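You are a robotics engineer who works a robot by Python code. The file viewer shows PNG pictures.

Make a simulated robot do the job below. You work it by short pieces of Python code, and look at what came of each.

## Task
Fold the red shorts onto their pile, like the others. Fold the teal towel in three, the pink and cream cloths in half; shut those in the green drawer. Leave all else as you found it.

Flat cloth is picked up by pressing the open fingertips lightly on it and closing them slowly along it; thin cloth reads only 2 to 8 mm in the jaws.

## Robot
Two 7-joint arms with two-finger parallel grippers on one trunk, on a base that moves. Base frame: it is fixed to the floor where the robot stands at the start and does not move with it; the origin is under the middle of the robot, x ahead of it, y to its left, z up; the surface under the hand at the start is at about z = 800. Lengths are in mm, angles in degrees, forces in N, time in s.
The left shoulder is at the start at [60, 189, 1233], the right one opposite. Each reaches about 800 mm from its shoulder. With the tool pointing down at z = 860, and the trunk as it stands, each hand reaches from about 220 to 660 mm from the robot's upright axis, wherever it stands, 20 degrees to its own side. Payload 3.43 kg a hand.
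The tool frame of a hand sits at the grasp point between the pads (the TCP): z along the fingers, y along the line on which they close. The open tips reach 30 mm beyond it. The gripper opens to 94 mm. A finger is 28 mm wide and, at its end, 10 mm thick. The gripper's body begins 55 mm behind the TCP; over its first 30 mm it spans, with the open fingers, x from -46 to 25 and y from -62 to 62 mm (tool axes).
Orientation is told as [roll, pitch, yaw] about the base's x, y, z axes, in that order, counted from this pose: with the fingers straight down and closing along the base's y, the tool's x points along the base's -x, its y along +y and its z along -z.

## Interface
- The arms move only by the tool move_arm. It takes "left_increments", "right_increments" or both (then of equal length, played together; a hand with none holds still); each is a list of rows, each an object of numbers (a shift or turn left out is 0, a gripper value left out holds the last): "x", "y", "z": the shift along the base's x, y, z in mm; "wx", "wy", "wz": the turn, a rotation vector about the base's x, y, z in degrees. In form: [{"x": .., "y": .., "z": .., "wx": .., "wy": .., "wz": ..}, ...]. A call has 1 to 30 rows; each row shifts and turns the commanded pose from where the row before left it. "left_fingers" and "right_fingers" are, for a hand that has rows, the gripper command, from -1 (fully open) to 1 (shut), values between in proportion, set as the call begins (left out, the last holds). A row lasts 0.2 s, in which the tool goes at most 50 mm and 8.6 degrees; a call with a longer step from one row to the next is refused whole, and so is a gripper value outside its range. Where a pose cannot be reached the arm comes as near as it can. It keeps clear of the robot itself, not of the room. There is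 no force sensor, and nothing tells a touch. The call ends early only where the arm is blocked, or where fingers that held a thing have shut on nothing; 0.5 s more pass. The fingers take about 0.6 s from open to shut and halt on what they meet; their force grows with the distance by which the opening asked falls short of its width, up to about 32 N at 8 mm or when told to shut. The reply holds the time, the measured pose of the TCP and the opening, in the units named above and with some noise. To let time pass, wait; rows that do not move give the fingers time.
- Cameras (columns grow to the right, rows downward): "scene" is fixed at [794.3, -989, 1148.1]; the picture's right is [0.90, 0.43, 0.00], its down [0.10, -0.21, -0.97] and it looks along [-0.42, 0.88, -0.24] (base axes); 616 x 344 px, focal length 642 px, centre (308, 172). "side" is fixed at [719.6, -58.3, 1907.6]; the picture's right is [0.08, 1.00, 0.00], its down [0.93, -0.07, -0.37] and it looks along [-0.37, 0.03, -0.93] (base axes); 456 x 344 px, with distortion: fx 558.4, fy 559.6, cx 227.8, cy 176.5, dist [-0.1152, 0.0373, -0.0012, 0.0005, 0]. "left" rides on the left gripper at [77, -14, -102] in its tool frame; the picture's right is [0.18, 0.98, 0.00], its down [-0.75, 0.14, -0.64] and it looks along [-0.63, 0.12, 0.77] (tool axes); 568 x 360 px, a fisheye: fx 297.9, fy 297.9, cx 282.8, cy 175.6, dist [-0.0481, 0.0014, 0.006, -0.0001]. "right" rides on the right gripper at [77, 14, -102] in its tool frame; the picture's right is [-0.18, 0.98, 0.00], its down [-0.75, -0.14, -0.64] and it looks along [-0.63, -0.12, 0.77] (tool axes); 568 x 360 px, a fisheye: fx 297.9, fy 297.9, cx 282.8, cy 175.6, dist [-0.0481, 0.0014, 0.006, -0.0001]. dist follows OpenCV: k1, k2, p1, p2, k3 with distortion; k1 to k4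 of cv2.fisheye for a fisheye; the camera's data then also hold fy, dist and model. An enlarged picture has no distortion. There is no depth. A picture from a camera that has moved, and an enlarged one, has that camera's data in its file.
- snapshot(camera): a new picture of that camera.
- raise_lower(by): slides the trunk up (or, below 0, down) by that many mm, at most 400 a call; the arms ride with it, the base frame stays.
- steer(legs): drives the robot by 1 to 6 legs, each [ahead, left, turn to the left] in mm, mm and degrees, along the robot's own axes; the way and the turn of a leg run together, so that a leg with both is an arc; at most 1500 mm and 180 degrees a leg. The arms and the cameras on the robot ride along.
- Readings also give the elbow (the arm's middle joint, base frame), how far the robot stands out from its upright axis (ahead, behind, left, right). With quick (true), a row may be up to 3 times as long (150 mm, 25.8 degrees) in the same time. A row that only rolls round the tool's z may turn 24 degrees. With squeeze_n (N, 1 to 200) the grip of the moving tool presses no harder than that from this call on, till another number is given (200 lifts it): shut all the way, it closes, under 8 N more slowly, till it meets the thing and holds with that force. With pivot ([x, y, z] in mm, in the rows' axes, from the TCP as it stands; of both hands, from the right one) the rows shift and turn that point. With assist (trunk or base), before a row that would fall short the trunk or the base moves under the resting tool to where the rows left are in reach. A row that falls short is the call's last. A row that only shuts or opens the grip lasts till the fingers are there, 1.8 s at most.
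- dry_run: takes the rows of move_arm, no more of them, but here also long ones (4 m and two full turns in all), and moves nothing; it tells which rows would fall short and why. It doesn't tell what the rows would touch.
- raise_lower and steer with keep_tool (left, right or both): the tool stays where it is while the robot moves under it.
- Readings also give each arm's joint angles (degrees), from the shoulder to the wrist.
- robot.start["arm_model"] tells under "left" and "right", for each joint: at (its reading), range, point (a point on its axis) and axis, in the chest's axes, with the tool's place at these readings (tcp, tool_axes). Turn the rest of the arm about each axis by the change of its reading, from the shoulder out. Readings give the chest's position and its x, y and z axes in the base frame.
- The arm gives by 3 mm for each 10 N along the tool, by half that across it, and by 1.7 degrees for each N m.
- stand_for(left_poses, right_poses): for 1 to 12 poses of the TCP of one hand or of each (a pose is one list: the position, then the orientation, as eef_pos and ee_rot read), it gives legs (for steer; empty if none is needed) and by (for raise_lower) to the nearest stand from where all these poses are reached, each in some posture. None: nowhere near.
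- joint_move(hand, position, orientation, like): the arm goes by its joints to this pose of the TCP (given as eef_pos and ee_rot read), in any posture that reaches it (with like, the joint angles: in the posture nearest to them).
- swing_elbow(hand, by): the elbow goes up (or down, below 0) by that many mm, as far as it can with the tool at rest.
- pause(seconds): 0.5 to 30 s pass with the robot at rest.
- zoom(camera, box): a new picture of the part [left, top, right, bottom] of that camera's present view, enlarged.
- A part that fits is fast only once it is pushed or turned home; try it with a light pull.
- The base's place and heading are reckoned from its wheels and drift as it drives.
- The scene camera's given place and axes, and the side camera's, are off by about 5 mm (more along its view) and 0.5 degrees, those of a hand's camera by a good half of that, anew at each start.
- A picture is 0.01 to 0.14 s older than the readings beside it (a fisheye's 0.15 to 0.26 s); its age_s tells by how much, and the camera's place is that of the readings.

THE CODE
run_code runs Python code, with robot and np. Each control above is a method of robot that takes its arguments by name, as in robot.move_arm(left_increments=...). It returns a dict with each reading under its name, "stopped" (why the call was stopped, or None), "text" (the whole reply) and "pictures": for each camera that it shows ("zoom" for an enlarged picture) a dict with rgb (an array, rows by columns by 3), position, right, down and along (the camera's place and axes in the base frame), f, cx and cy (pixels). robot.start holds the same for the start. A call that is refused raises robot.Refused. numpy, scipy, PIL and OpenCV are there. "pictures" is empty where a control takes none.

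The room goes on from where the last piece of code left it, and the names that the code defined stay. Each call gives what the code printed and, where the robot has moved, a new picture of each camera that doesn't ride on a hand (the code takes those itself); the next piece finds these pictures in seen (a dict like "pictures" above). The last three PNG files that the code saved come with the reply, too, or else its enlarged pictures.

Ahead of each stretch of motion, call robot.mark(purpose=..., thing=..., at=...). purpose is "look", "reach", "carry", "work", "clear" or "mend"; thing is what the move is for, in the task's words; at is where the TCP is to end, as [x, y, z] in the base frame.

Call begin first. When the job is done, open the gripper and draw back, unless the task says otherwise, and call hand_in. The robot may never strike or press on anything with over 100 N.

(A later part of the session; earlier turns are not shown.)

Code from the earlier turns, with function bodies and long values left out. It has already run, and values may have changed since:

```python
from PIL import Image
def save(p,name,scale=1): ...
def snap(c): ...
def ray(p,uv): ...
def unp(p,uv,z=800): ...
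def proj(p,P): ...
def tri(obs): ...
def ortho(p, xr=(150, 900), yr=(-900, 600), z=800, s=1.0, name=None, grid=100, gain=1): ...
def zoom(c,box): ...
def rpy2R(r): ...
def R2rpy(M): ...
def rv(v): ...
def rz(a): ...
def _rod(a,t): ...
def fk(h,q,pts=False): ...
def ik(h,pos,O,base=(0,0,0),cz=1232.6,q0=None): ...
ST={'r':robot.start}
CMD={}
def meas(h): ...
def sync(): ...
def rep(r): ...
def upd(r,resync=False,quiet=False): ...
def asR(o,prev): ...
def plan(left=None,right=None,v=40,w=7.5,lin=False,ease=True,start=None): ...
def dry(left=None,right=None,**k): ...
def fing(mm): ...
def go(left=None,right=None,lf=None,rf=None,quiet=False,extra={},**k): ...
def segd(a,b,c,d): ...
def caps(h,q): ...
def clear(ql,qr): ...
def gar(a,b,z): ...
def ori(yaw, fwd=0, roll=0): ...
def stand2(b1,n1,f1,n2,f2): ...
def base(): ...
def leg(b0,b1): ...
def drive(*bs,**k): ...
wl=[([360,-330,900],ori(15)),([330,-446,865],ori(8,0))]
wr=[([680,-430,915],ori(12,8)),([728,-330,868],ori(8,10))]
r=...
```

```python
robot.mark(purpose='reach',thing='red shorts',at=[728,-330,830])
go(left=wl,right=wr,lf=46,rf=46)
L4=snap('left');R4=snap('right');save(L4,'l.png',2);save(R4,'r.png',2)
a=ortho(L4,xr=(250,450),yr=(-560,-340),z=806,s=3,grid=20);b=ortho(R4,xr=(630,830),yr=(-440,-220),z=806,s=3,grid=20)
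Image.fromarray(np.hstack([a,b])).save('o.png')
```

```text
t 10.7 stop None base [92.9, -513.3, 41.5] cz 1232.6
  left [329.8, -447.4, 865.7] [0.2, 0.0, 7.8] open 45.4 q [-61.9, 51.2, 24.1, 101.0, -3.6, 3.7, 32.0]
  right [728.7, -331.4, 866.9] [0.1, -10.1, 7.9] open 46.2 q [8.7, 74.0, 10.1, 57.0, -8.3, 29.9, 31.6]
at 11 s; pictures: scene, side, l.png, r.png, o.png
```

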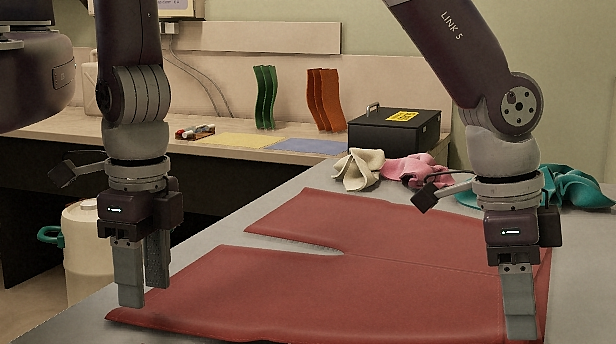

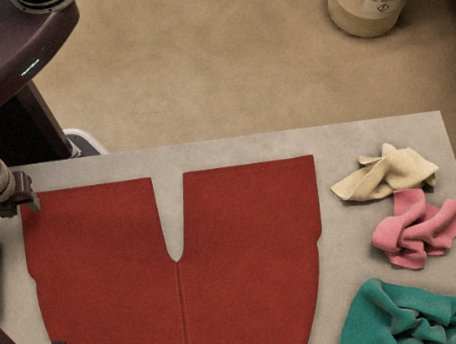

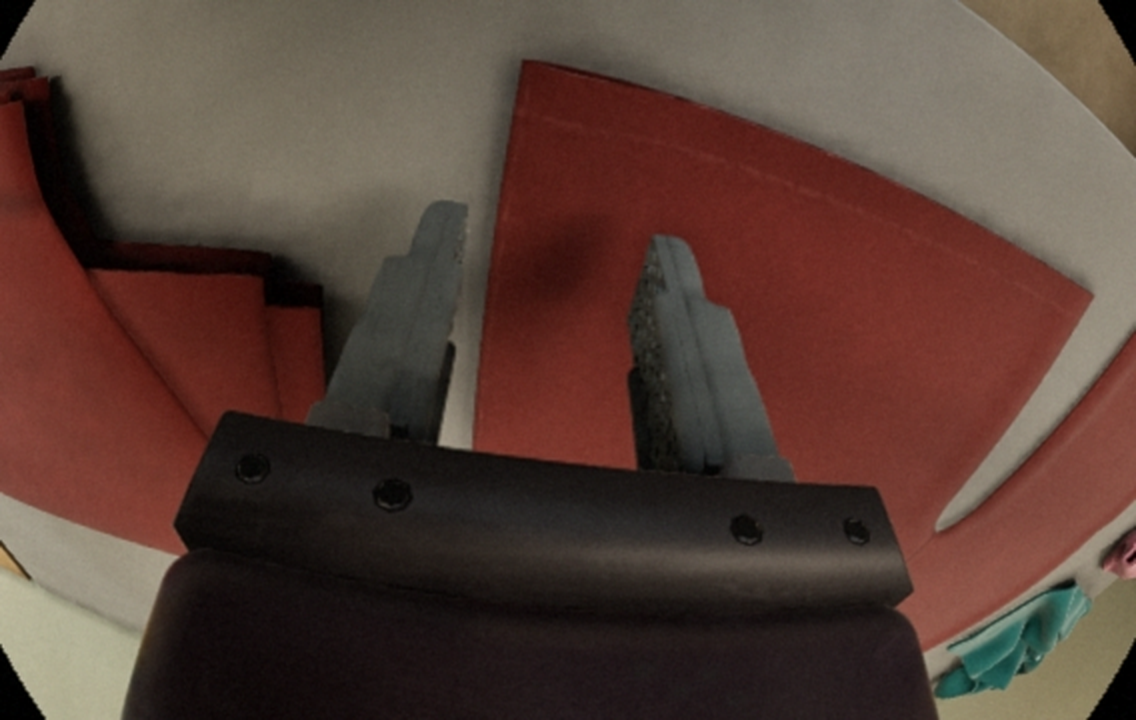

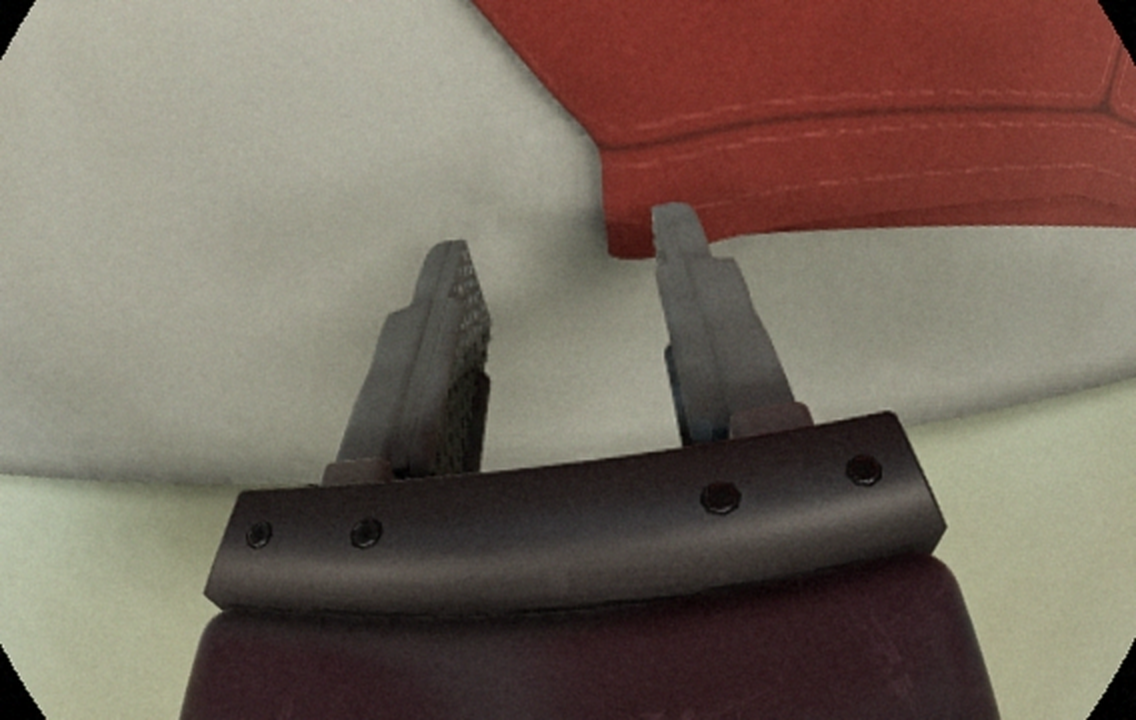

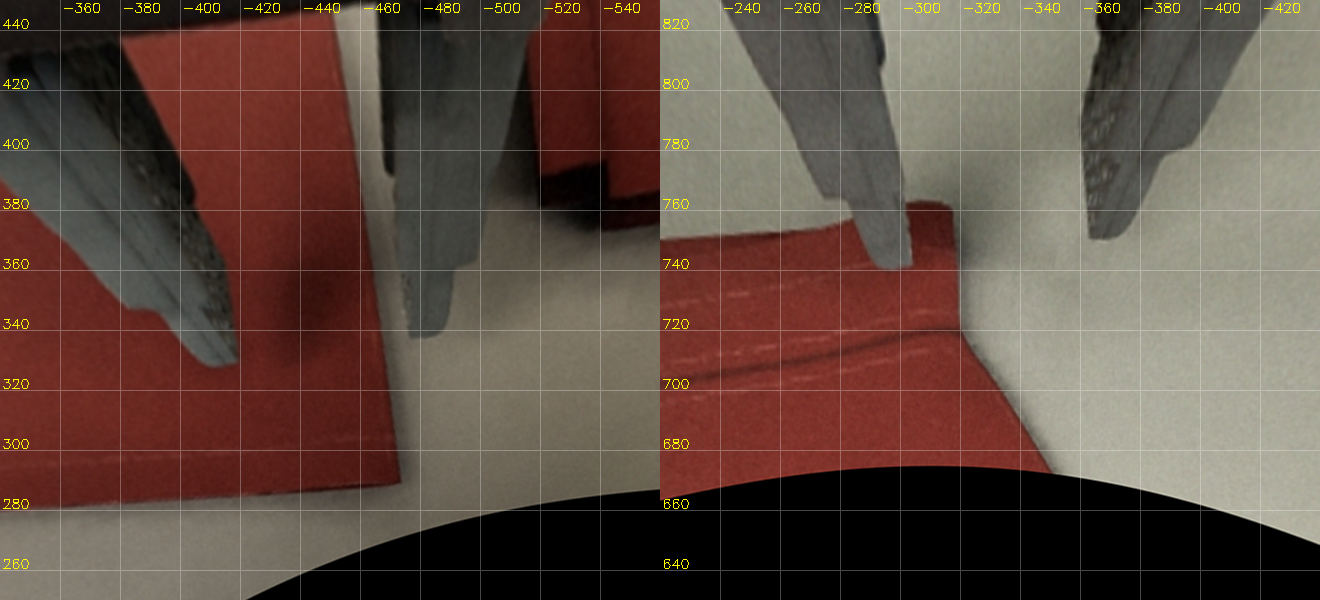

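```python
def show(tag=''):
    r=ST['r'];print(tag,*[f"{h[0]}: cmd {np.round(CMD[h][0],1)} meas {r[h+'_eef_pos']} rot {r[h+'_ee_rot']} op {r[h+'_opening']} |" for h in('left','right')])
go(left=[([330,-450,850],ori(8)),([330,-450,834],None)],right=[([729,-305,858],ori(5,7)),([729,-305,835],None)],v=15,quiet=True);show()
go(left=[([330,-450,830],None)],right=[([729,-305,831],None)],quiet=True);show()
Za=zoom('scene',[90,260,200,344]);save(Za,'z1.png',1.5)
L5=snap('left');R5=snap('right')
Image.fromarray(np.hstack([L5['rgb'],R5['rgb']])).resize((1704,540),Image.LANCZOS).save('lr.png')
```

```text
l: cmd [ 330. -450.  834.] meas [329.4, -451.8, 835.2] rot [0.2, 0.0, 7.8] op 45.4 | r: cmd [ 729. -305.  835.] meas [729.8, -306.2, 835.8] rot [0.2, -7.2, 5.2] op 46.2 |
 l: cmd [ 330. -450.  830.] meas [329.7, -451.3, 833.0] rot [0.3, 0.0, 7.9] op 45.4 | r: cmd [ 729. -305.  831.] meas [730.2, -306.0, 834.8] rot [0.5, -7.2, 5.1] op 45.9 |
at 13 s; pictures: scene, side, z1.png, lr.png
```

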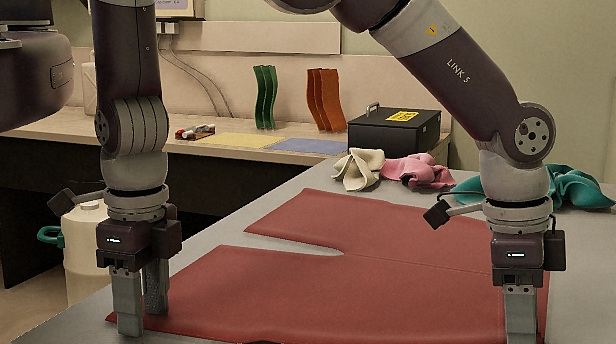

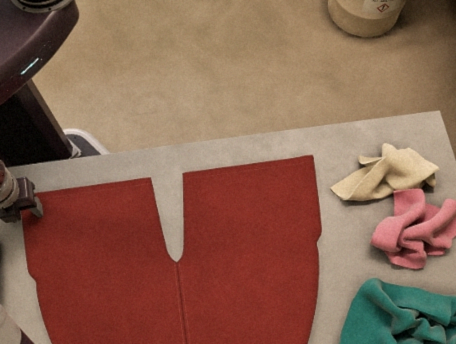

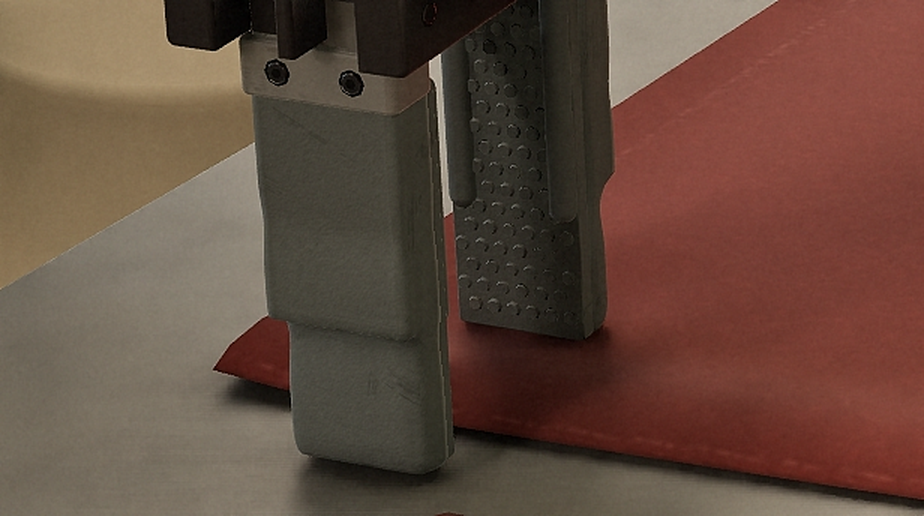

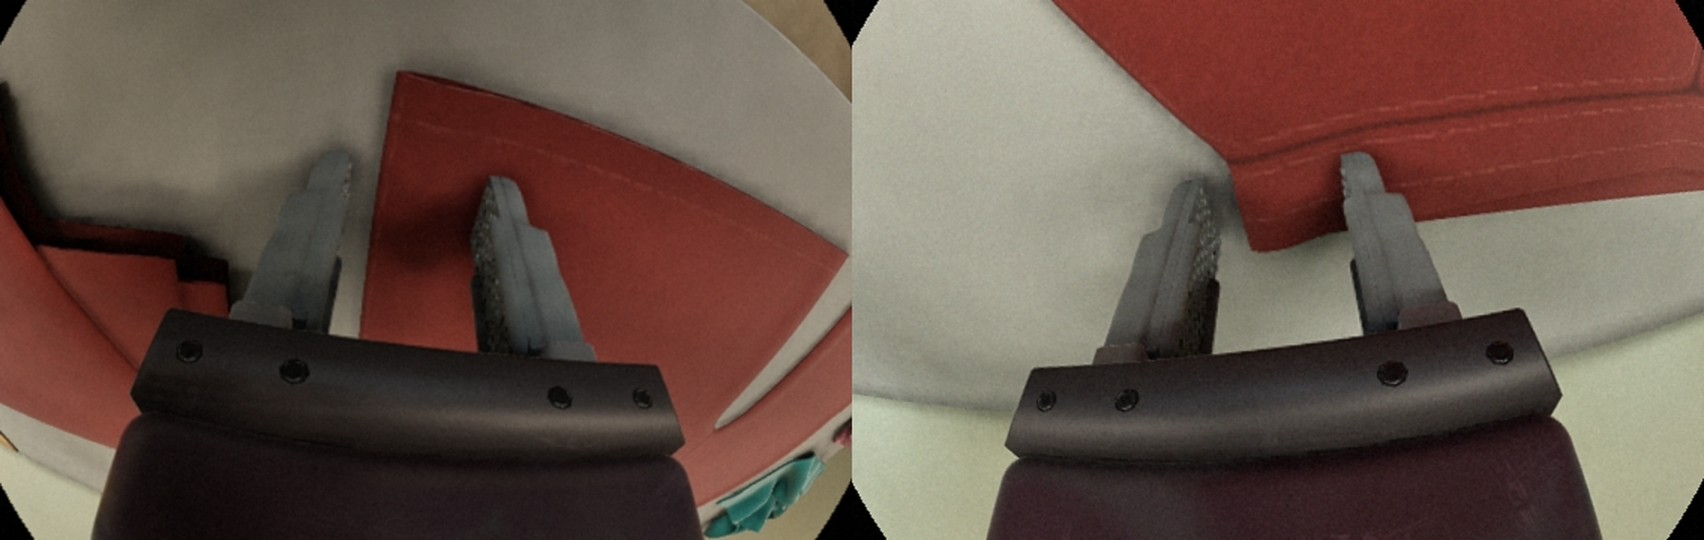

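```python
def lr(name='lr.png',s=1.5):
    a=snap('left');b=snap('right')
    Image.fromarray(np.hstack([a['rgb'],b['rgb']])).resize((int(1136*s),int(360*s)),Image.LANCZOS).save(name);return a,b
robot.mark(purpose='work',thing='red shorts',at=[729,-292,831])
pl=CMD['left'][0]+[-2,13,0];pr=CMD['right'][0]+[-1,13,0]
go(left=[(pl,None)],right=[(pr,None)],v=3,ease=False,lf=0,rf=0,extra=dict(squeeze_n=15),quiet=True);show()
Za=zoom('scene',[90,260,200,344]);save(Za,'z1.png',1.5)
L5,R5=lr()
```

```text
l: cmd [ 328. -437.  830.] meas [328.4, -438.2, 833.5] rot [0.0, -0.3, 7.9] op 7.3 | r: cmd [ 728. -292.  831.] meas [729.7, -291.4, 835.4] rot [0.5, -7.3, 5.0] op 9.2 |
at 15 s; pictures: scene, side, z1.png, lr.png
```

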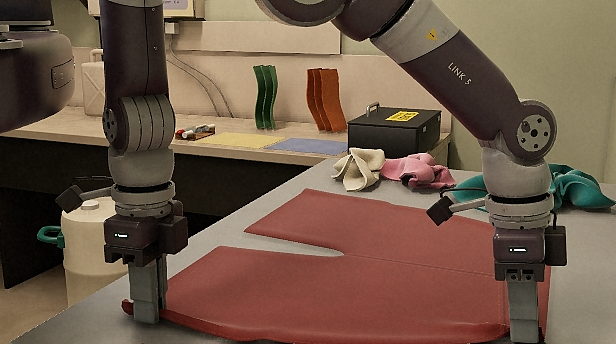

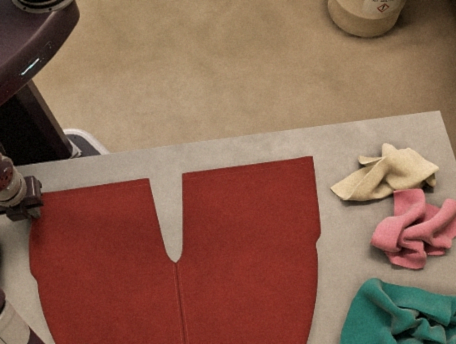

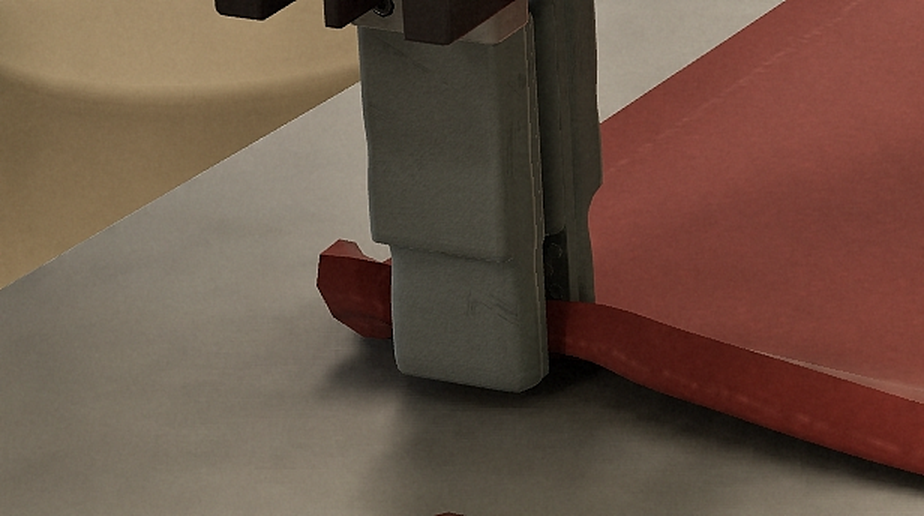

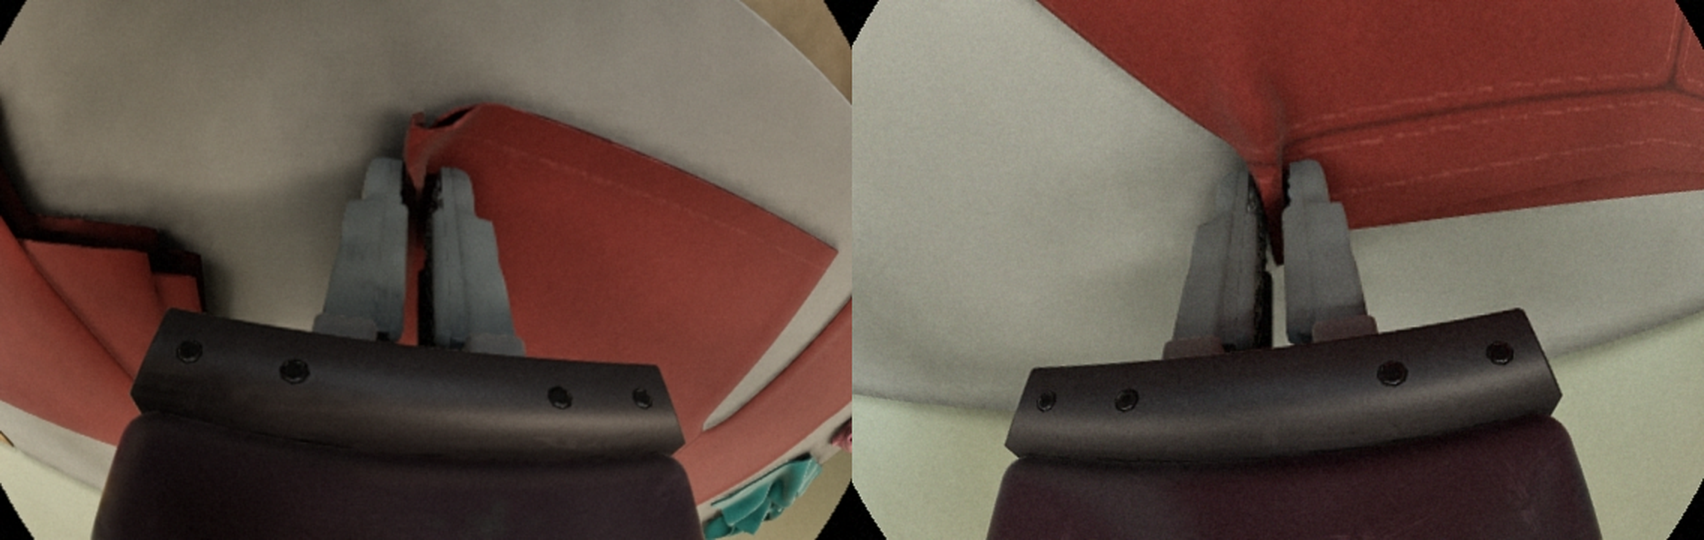

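```python
n1,f1=gar(-148,-146,1068),gar(256,-101,960);n2,f2=gar(-148,146,1068),gar(256,101,960)
n3,f3=gar(-148,300,848),gar(258,182,848)
b2=stand2(base(),n1,f1,n2,f2);print(n1,f1,b2,n3,f3)
ql,el=ik('left',n3,ori(0,0,-20),b2);qr,er=ik('right',f3,ori(4,12,-10),b2);print(ql,el,qr,er,clear(ql,qr))
wl=[([328,-392,915],ori(8,-4)),([324,-345,1000],None),(n1,ori(10,0))]
wr=[([727,-280,880],ori(6,10)),([723,-257,925],ori(8,15)),(f1,ori(10,18))]
r=dry(left=wl,right=wr,v=30)
if 'every row' in r['text'] and el<1 and er<1:
    robot.mark(purpose='work',thing='red shorts',at=f3.tolist())
    go(left=wl,right=wr,v=30,lf=0,rf=0,extra=dict(squeeze_n=200))
```

```text
[ 319.  -299.5 1068. ] [ 719.1 -227.8  960. ] (np.float64(32.063921703949234), np.float64(-166.85210005656253), np.float64(28.788485957729996)) [289.4 145.5 848. ] [702.4  54.7 848. ]
[  3.7  45.4  47.7  77.6  40.7  26.2 -71.8] 0.003487648616877639 [ -9.9 107.1 -12.3  21.6 -17.6  53.   42. ] 37.64349528117277 (np.float64(225.52167969760438), np.float64(189.2061469667076))
11 rows: every row is in reach
at 15 s; pictures: scene, side
```

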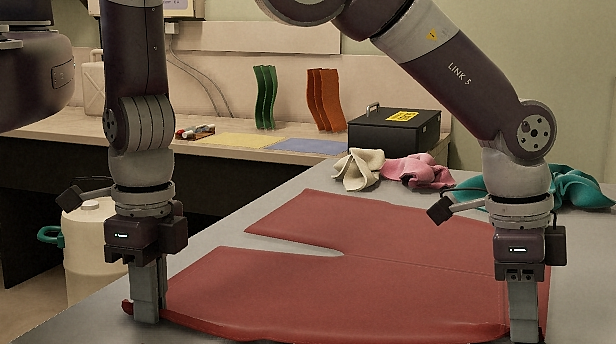

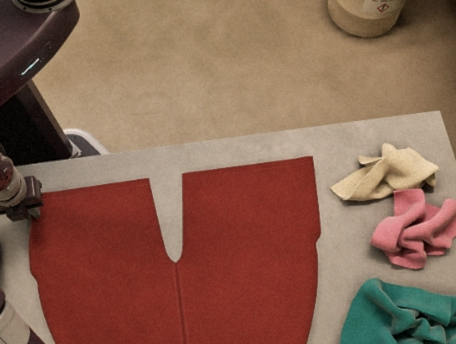

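```python
for bn,hn,bf,hf in((146,235,101,127),(160,225,115,113),(170,218,120,108),(150,232,120,108)):
    n1,f1=gar(-148,-bn,833+hn),gar(256,-bf,833+hf);n2,f2=gar(-148,bn,833+hn),gar(256,bf,833+hf)
    b2=stand2(base(),n1,f1,n2,f2)
    for tl,ro in((20,0),(25,0),(25,-10),(30,-10)):
        f3=gar(264-30*np.sin(np.radians(tl)),182,848)
        qr,er=ik('right',f3,ori(4,tl,ro),b2);print(bn,bf,np.round(b2),tl,ro,round(er,1),qr)
```

```text
146 101 [  32. -167.   29.] 20 0 7.0 [ -9.1 109.  -12.3  19.6 -14.9  46.7  42.4]
146 101 [  32. -167.   29.] 25 0 0.0 [-10.3 101.5  -6.3  28.1 -23.1  38.2  51. ]
146 101 [  32. -167.   29.] 25 -10 11.8 [-12.7 109.8 -12.3  19.6 -29.3  49.6  51.4]
146 101 [  32. -167.   29.] 30 -10 3.2 [-13.9 110.8 -12.3  19.6 -35.   48.   56.5]
160 115 [  33. -139.   29.] 20 0 0.0 [ -7.   97.1  -4.2  33.1 -16.9  38.1  43.7]
160 115 [  33. -139.   29.] 25 0 0.0 [ -8.1  89.3   4.2  39.1 -28.2  29.   55.5]
160 115 [  33. -139.   29.] 25 -10 0.0 [-10.9 103.1  -7.1  26.6 -31.1  46.3  53. ]
160 115 [  33. -139.   29.] 30 -10 0.0 [-11.9  93.    3.9  33.6 -43.1  37.8  66. ]
170 120 [  31. -113.   27.] 20 0 0.0 [ -6.1  92.2  -0.6  38.7 -17.7  33.5  42.9]
170 120 [  31. -113.   27.] 25 0 0.0 [ -7.1  85.3   8.4  41.8 -29.6  25.7  55.2]
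170 120 [  31. -113.   27.] 25 -10 0.0 [-10.   94.7  -0.2  34.5 -34.6  39.9  55.9]
170 120 [  31. -113.   27.] 30 -10 0.0 [-11.   87.2  10.9  35.8 -46.2  34.2  68. ]
150 120 [  45. -178.   33.] 20 0 0.0 [ -6.4  97.6  -4.4  32.5 -18.2  39.4  48. ]
150 120 [  45. -178.   33.] 25 0 0.0 [ -7.6  89.8   3.9  38.4 -29.4  30.8  59.8]
150 120 [  45. -178.   33.] 25 -10 0.3 [-10.2 109.9 -12.3  19.7 -29.4  52.3  53.1]
150 120 [  45. -178.   33.] 30 -10 0.0 [-11.3  95.4   1.3  32.3 -42.   40.8  67.7]
at 15 s; pictures: none, as the robot has not moved
```

```python
n1,f1=gar(-148,-160,1058),gar(256,-117,945);n2,f2=gar(-148,160,1058),gar(256,117,945)
wl=[([328,-394,915],ori(8,-4)),([324,-350,995],None),(n1,ori(10,0))]
wr=[([727,-281,875],ori(6,10)),([723,-264,915],ori(8,14)),(f1,ori(10,17))]
r=dry(left=wl,right=wr,v=30)
if 'every row' in r['text']:
    robot.mark(purpose='work',thing='red shorts',at=[700,55,848])
    go(left=wl,right=wr,v=30,lf=0,rf=0,extra=dict(squeeze_n=200))
    save(snap('scene'),'c.png',2)
```

```text
10 rows: every row is in reach
t 17.4 stop None base [92.9, -513.3, 41.5] cz 1232.1
  left [319.9, -313.5, 1059.1] [0.0, 0.0, 10.0] open 4.5 q [-38.7, 17.0, 16.8, 121.8, -0.2, 24.3, 7.6]
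  right [720.8, -244.9, 944.8] [0.0, -16.8, 10.1] open 5.0 q [-0.4, 69.5, 5.0, 57.2, -15.4, 34.7, 43.2]
at 18 s; pictures: scene, side, c.png
```

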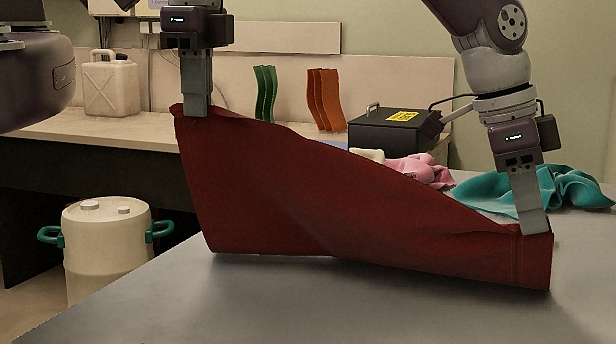

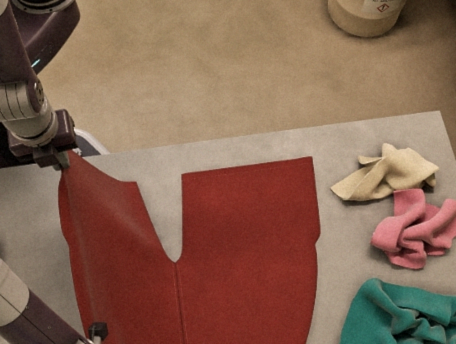

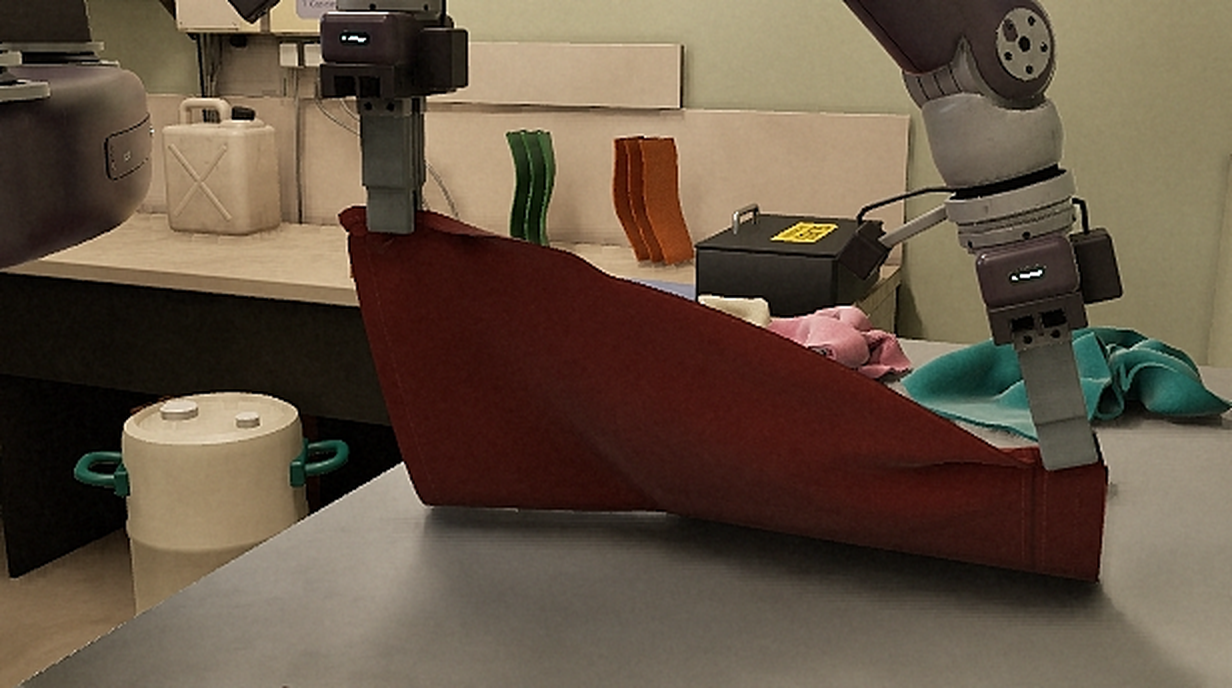

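```python
b2=stand2(base(),meas('left')[0],meas('right')[0],n2,f2);print(b2)
drive(b2)
L6,R6=lr()
```

```text
(np.float64(35.17865559491821), np.float64(-142.46464569599698), np.float64(29.51443615242419))
legs [[168.7, 336.0, -12.0]]
t 20.7 stop None base [33.8, -140.9, 29.9] cz 1232.0
  left [297.7, 7.6, 1058.6] [0.0, 0.0, -1.6] open 4.5 q [-38.7, 17.0, 16.8, 121.7, -0.2, 24.3, 7.6]
  right [704.4, -5.8, 944.2] [0.0, -16.8, -1.5] open 4.8 q [-0.4, 69.6, 5.0, 57.2, -15.4, 34.7, 43.2]
at 21 s; pictures: scene, side, lr.png
```

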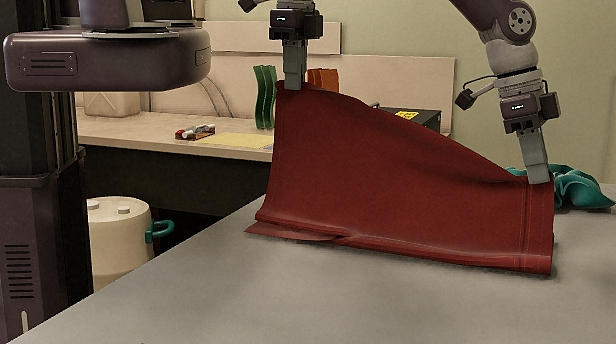

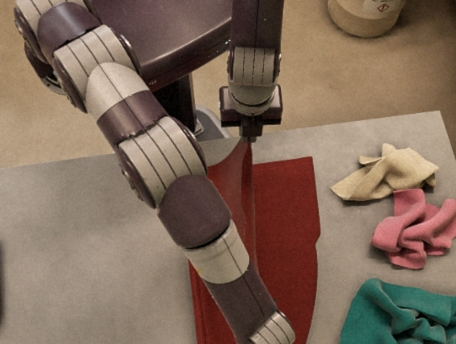

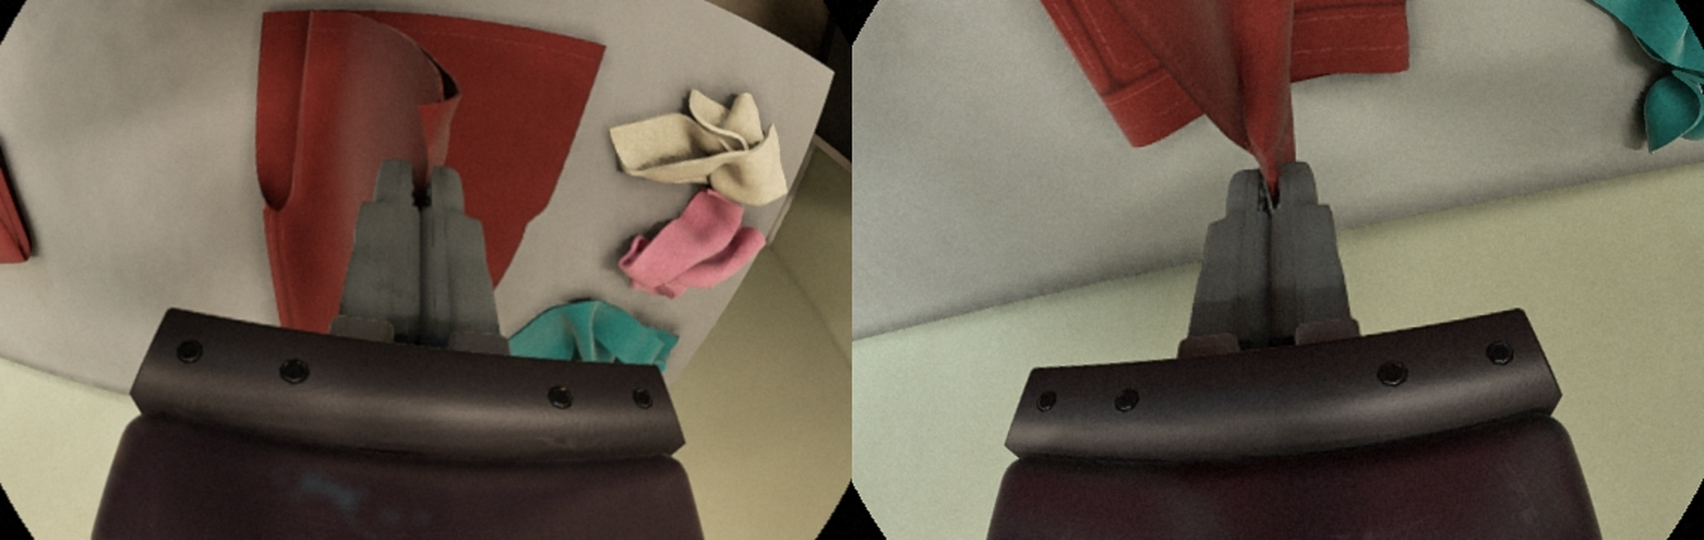

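```python
a=ortho(L6,xr=(200,780),yr=(-200,240),z=804,s=1.6,grid=50);b=ortho(R6,xr=(200,780),yr=(-200,240),z=808,s=1.6,grid=50)
Image.fromarray(np.hstack([a,b])).save('o.png')
print(unp(L6,[[605/1.5,46/1.5],[264/1.5,13/1.5]],805),unp(R6,[[(1409-852)/1.5,69/1.5],[(1138-852)/1.5,146/1.5]],812))
```

```text
[[ 257.4  152.4  805. ]
 [ 274.7 -127.4  805. ]] [[740.   68.9 812. ]
 [757.6 -97.3 812. ]]
at 21 s; pictures: o.png
```

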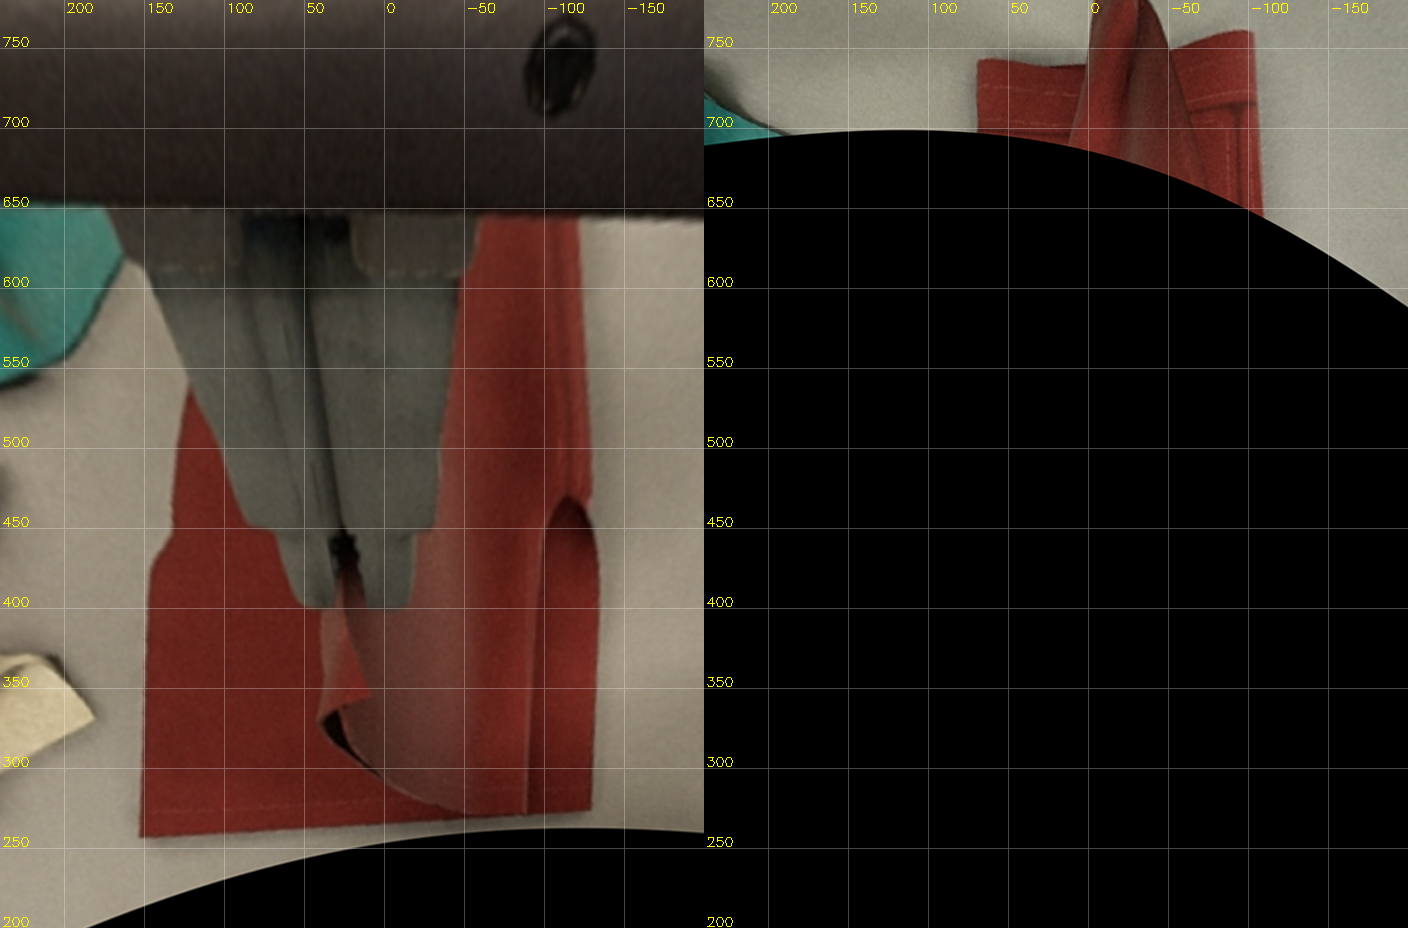

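```python
def tip(p,O): return (np.array(p,float)-30*O[:,2],O)
wl=[tip([298,75,960],ori(-1,0,-10)),tip([298,118,880],ori(-1,0,-20)),tip([298,130,820],ori(-1,0,-25))]
wr=[tip([716,20,885],ori(0,20,-4)),tip([718,38,850],ori(1,22,-8)),tip([719,45,823],ori(2,23,-10))]
r=dry(left=wl,right=wr,v=30)
if 'every row' in r['text']:
    go(left=wl,right=wr,v=30)
    L7,R7=lr()
    save(zoom('scene',[220,150,600,330]),'c.png',2)
```

```text
10 rows: right hand would fall short: row 9, 10 (row 9: the arm is stretched; short by 6.0 mm and 1.0 degrees; the last pose is in reach with the trunk moved by -50.0 mm; with assist the robot looks for a place from which the rows are in reach)
at 21 s; pictures: scene, side
```

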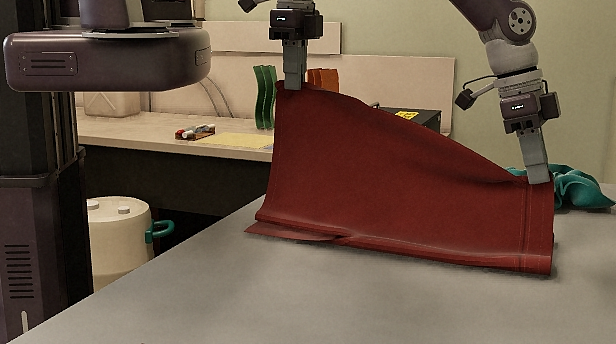

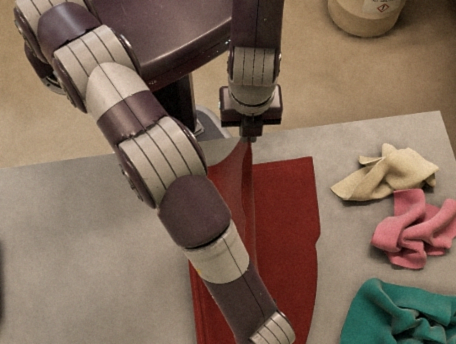

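```python
wr=[tip([716,20,885],ori(0,20,0)),tip([718,38,850],ori(1,22,-1)),tip([719,45,823],ori(2,23,-2))]
r=dry(left=wl,right=wr,v=30)
if 'every row' in r['text']:
    go(left=wl,right=wr,v=30)
    L7,R7=lr()
    save(zoom('scene',[220,150,600,330]),'c.png',2)
```

```text
10 rows: every row is in reach
t 23.2 stop None base [33.8, -141.0, 29.9] cz 1232.0
  left [297.4, 142.8, 847.8] [-25.0, -0.2, -1.0] open 3.9 q [0.0, 49.8, 41.0, 81.4, 47.6, 29.6, -76.9]
  right [706.7, 45.9, 851.4] [-2.0, -22.8, 2.5] open 5.0 q [-6.1, 93.4, -0.4, 34.6, -24.0, 36.3, 51.1]
at 23 s; pictures: scene, side, lr.png, c.png
```

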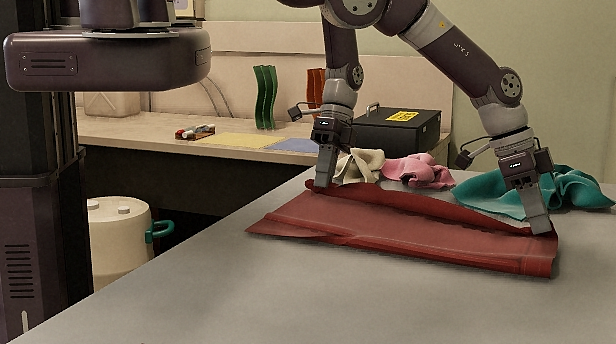

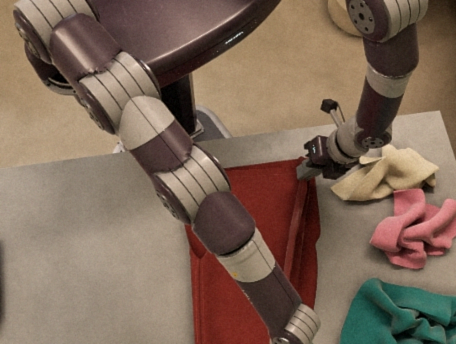

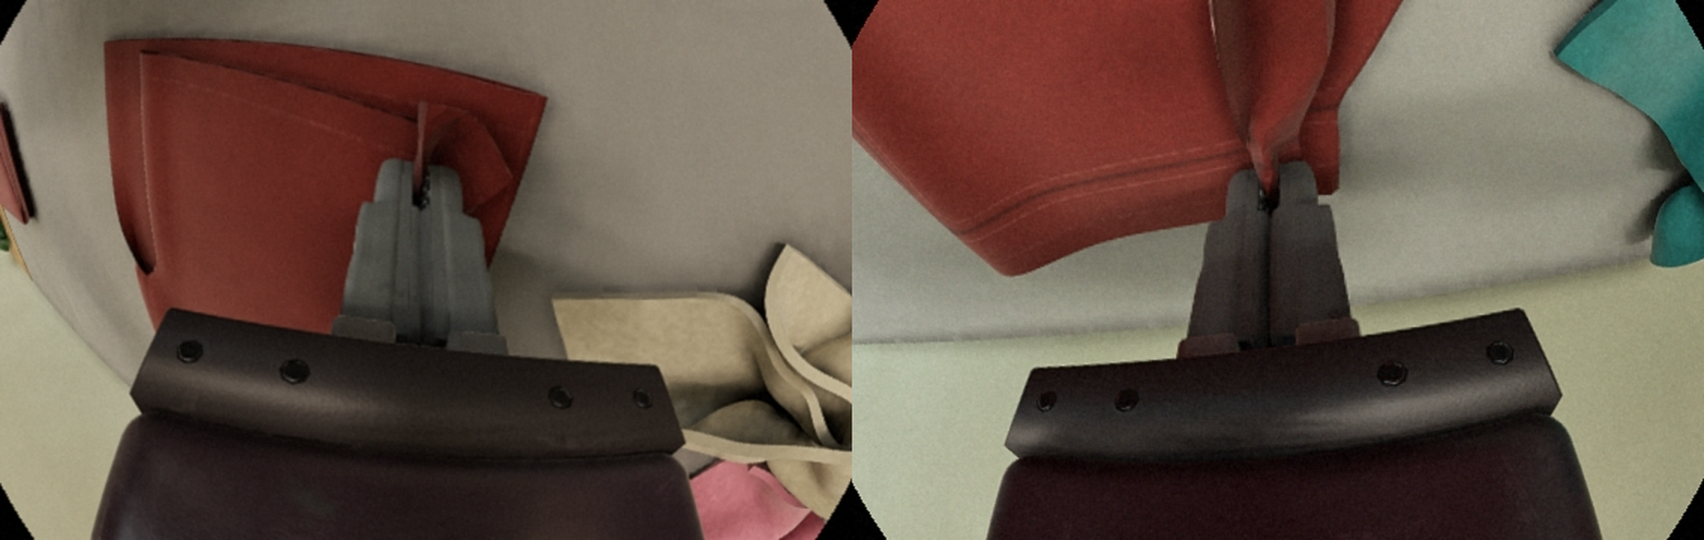

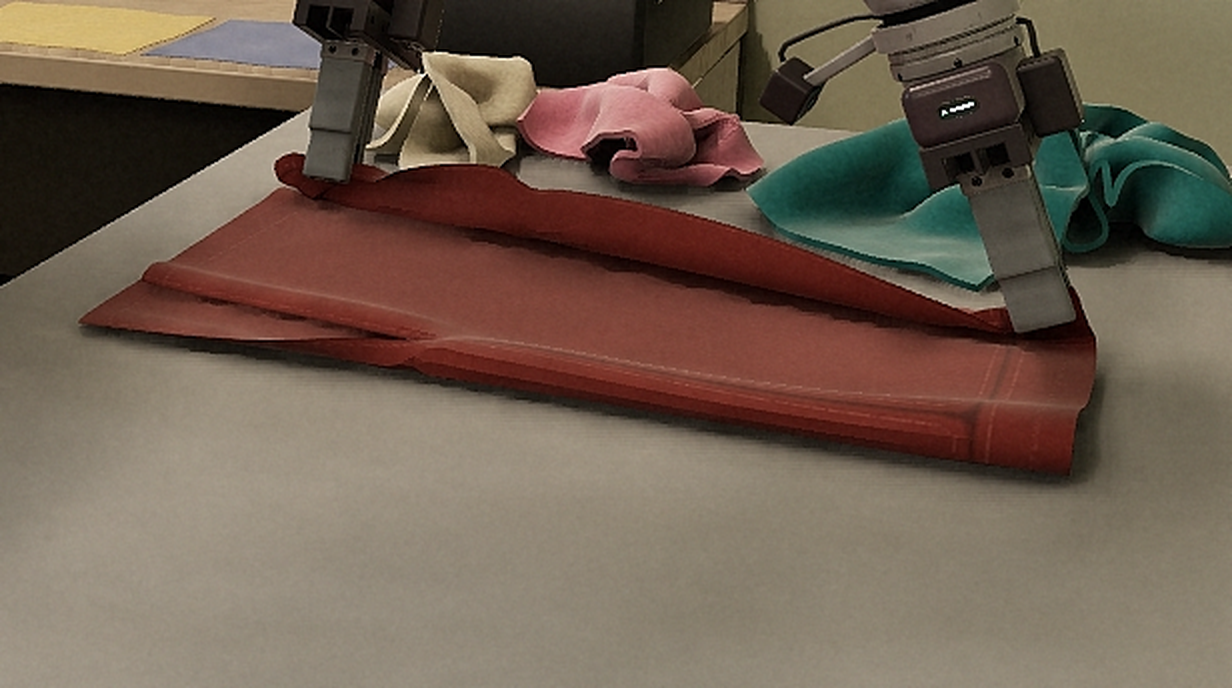

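```python
save(zoom('scene',[235,195,355,262]),'z1.png',2)
Zl=zoom('left',[50,0,400,200]);save(Zl,'z2.png',2)
a=ortho(Zl,xr=(200,560),yr=(-200,240),z=810,s=2.4,grid=50,name='o.png',gain=1.3)
```

```text
at 23 s; pictures: z1.png, z2.png, o.png
```

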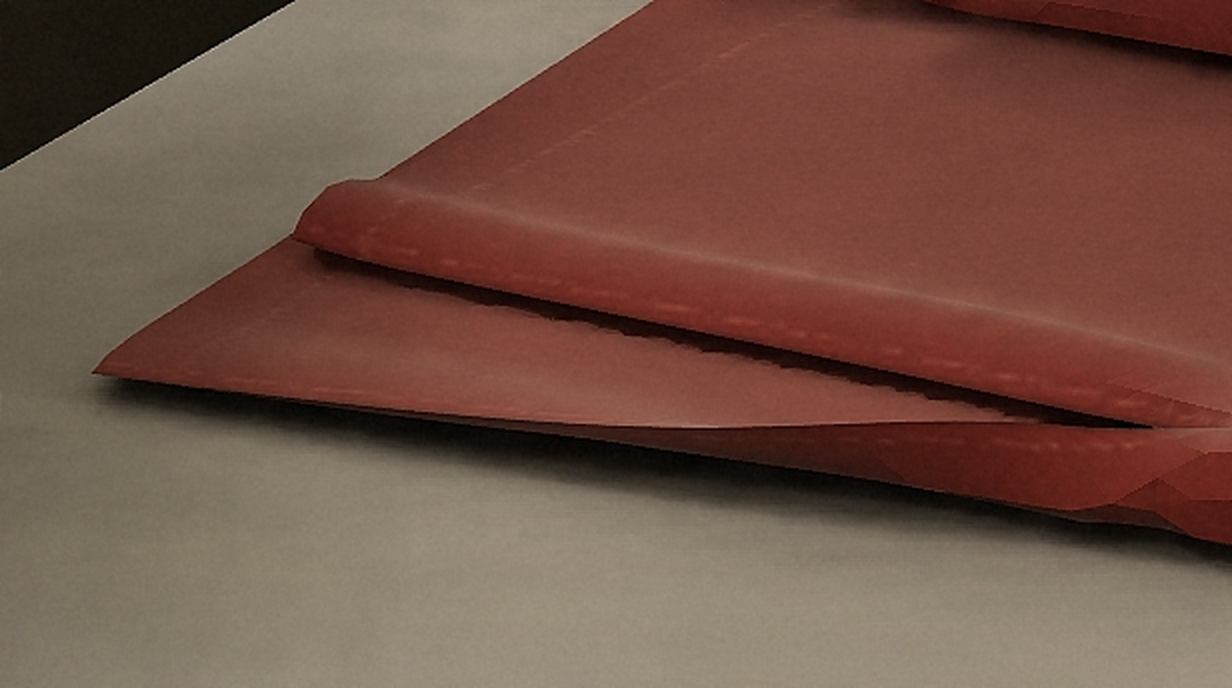

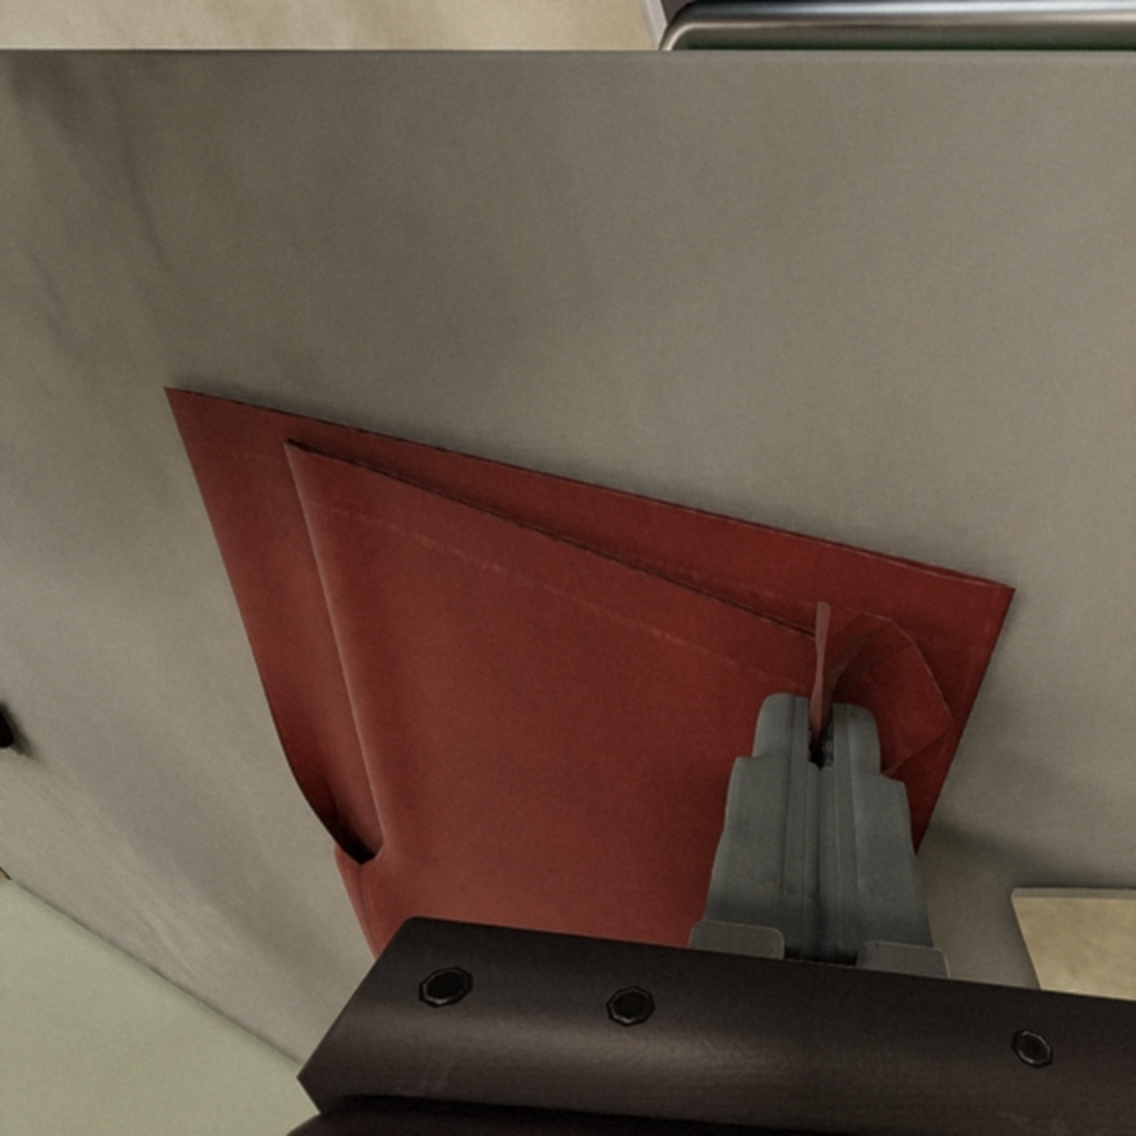

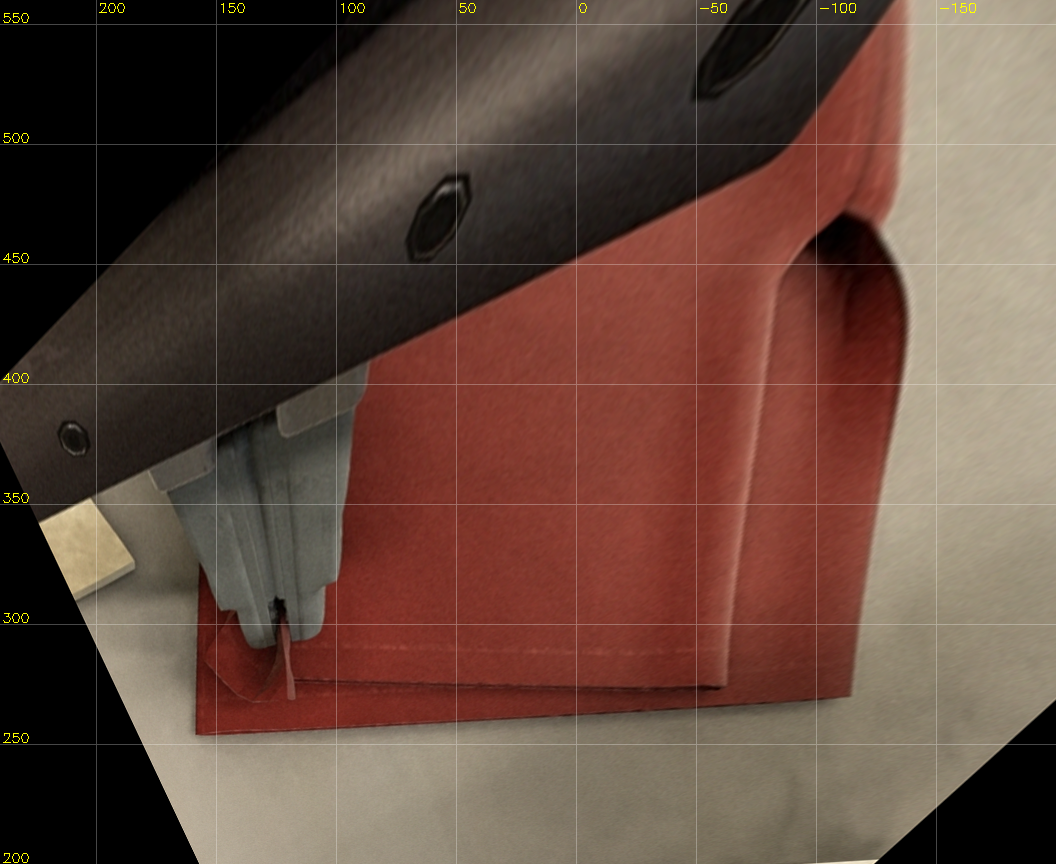

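```python
for bn,hn,bf,fw in((0,265,-10,0),(20,255,-10,0),(40,245,-15,0),(40,245,-15,-10),(60,235,-15,0),(20,255,-10,-12)):
    N=gar(-146,bn,805+hn);F=gar(266,bf,805+125)
    print(bn,N,F,round(np.linalg.norm(N-F)),end=' ')
    dry(left=[tip((N+[298,130,820])/2+[0,0,10],ori(0,fw/2,-10)),tip(N,ori(4,fw,0))],right=[tip((F+[719,45,823])/2,ori(2,20,0)),tip(F,ori(4,20,0))],v=35)
```

```text
0 [ 311.3 -153.7 1070. ] [ 723.1 -136.3  930. ] 435 13 rows: left hand would fall short: row 13 (row 13: the arm would meet the other arm; short by 11.0 mm and 1.0 degrees; no clear posture reaches the last pose from here; it does with the base 0.0 mm ahead and -100.0 to the left; with assist the robot looks for a place from which the rows are in reach)
20 [ 310.  -133.7 1060. ] [ 723.1 -136.3  930. ] 433 12 rows: every row is in reach
40 [ 308.7 -113.8 1050. ] [ 723.4 -141.3  930. ] 433 11 rows: every row is in reach
40 [ 308.7 -113.8 1050. ] [ 723.4 -141.3  930. ] 433 11 rows: every row is in reach
60 [ 307.3  -93.8 1040. ] [ 723.4 -141.3  930. ] 433 11 rows: every row is in reach
20 [ 310.  -133.7 1060. ] [ 723.1 -136.3  930. ] 433 12 rows: every row is in reach
at 23 s; pictures: scene, side
```

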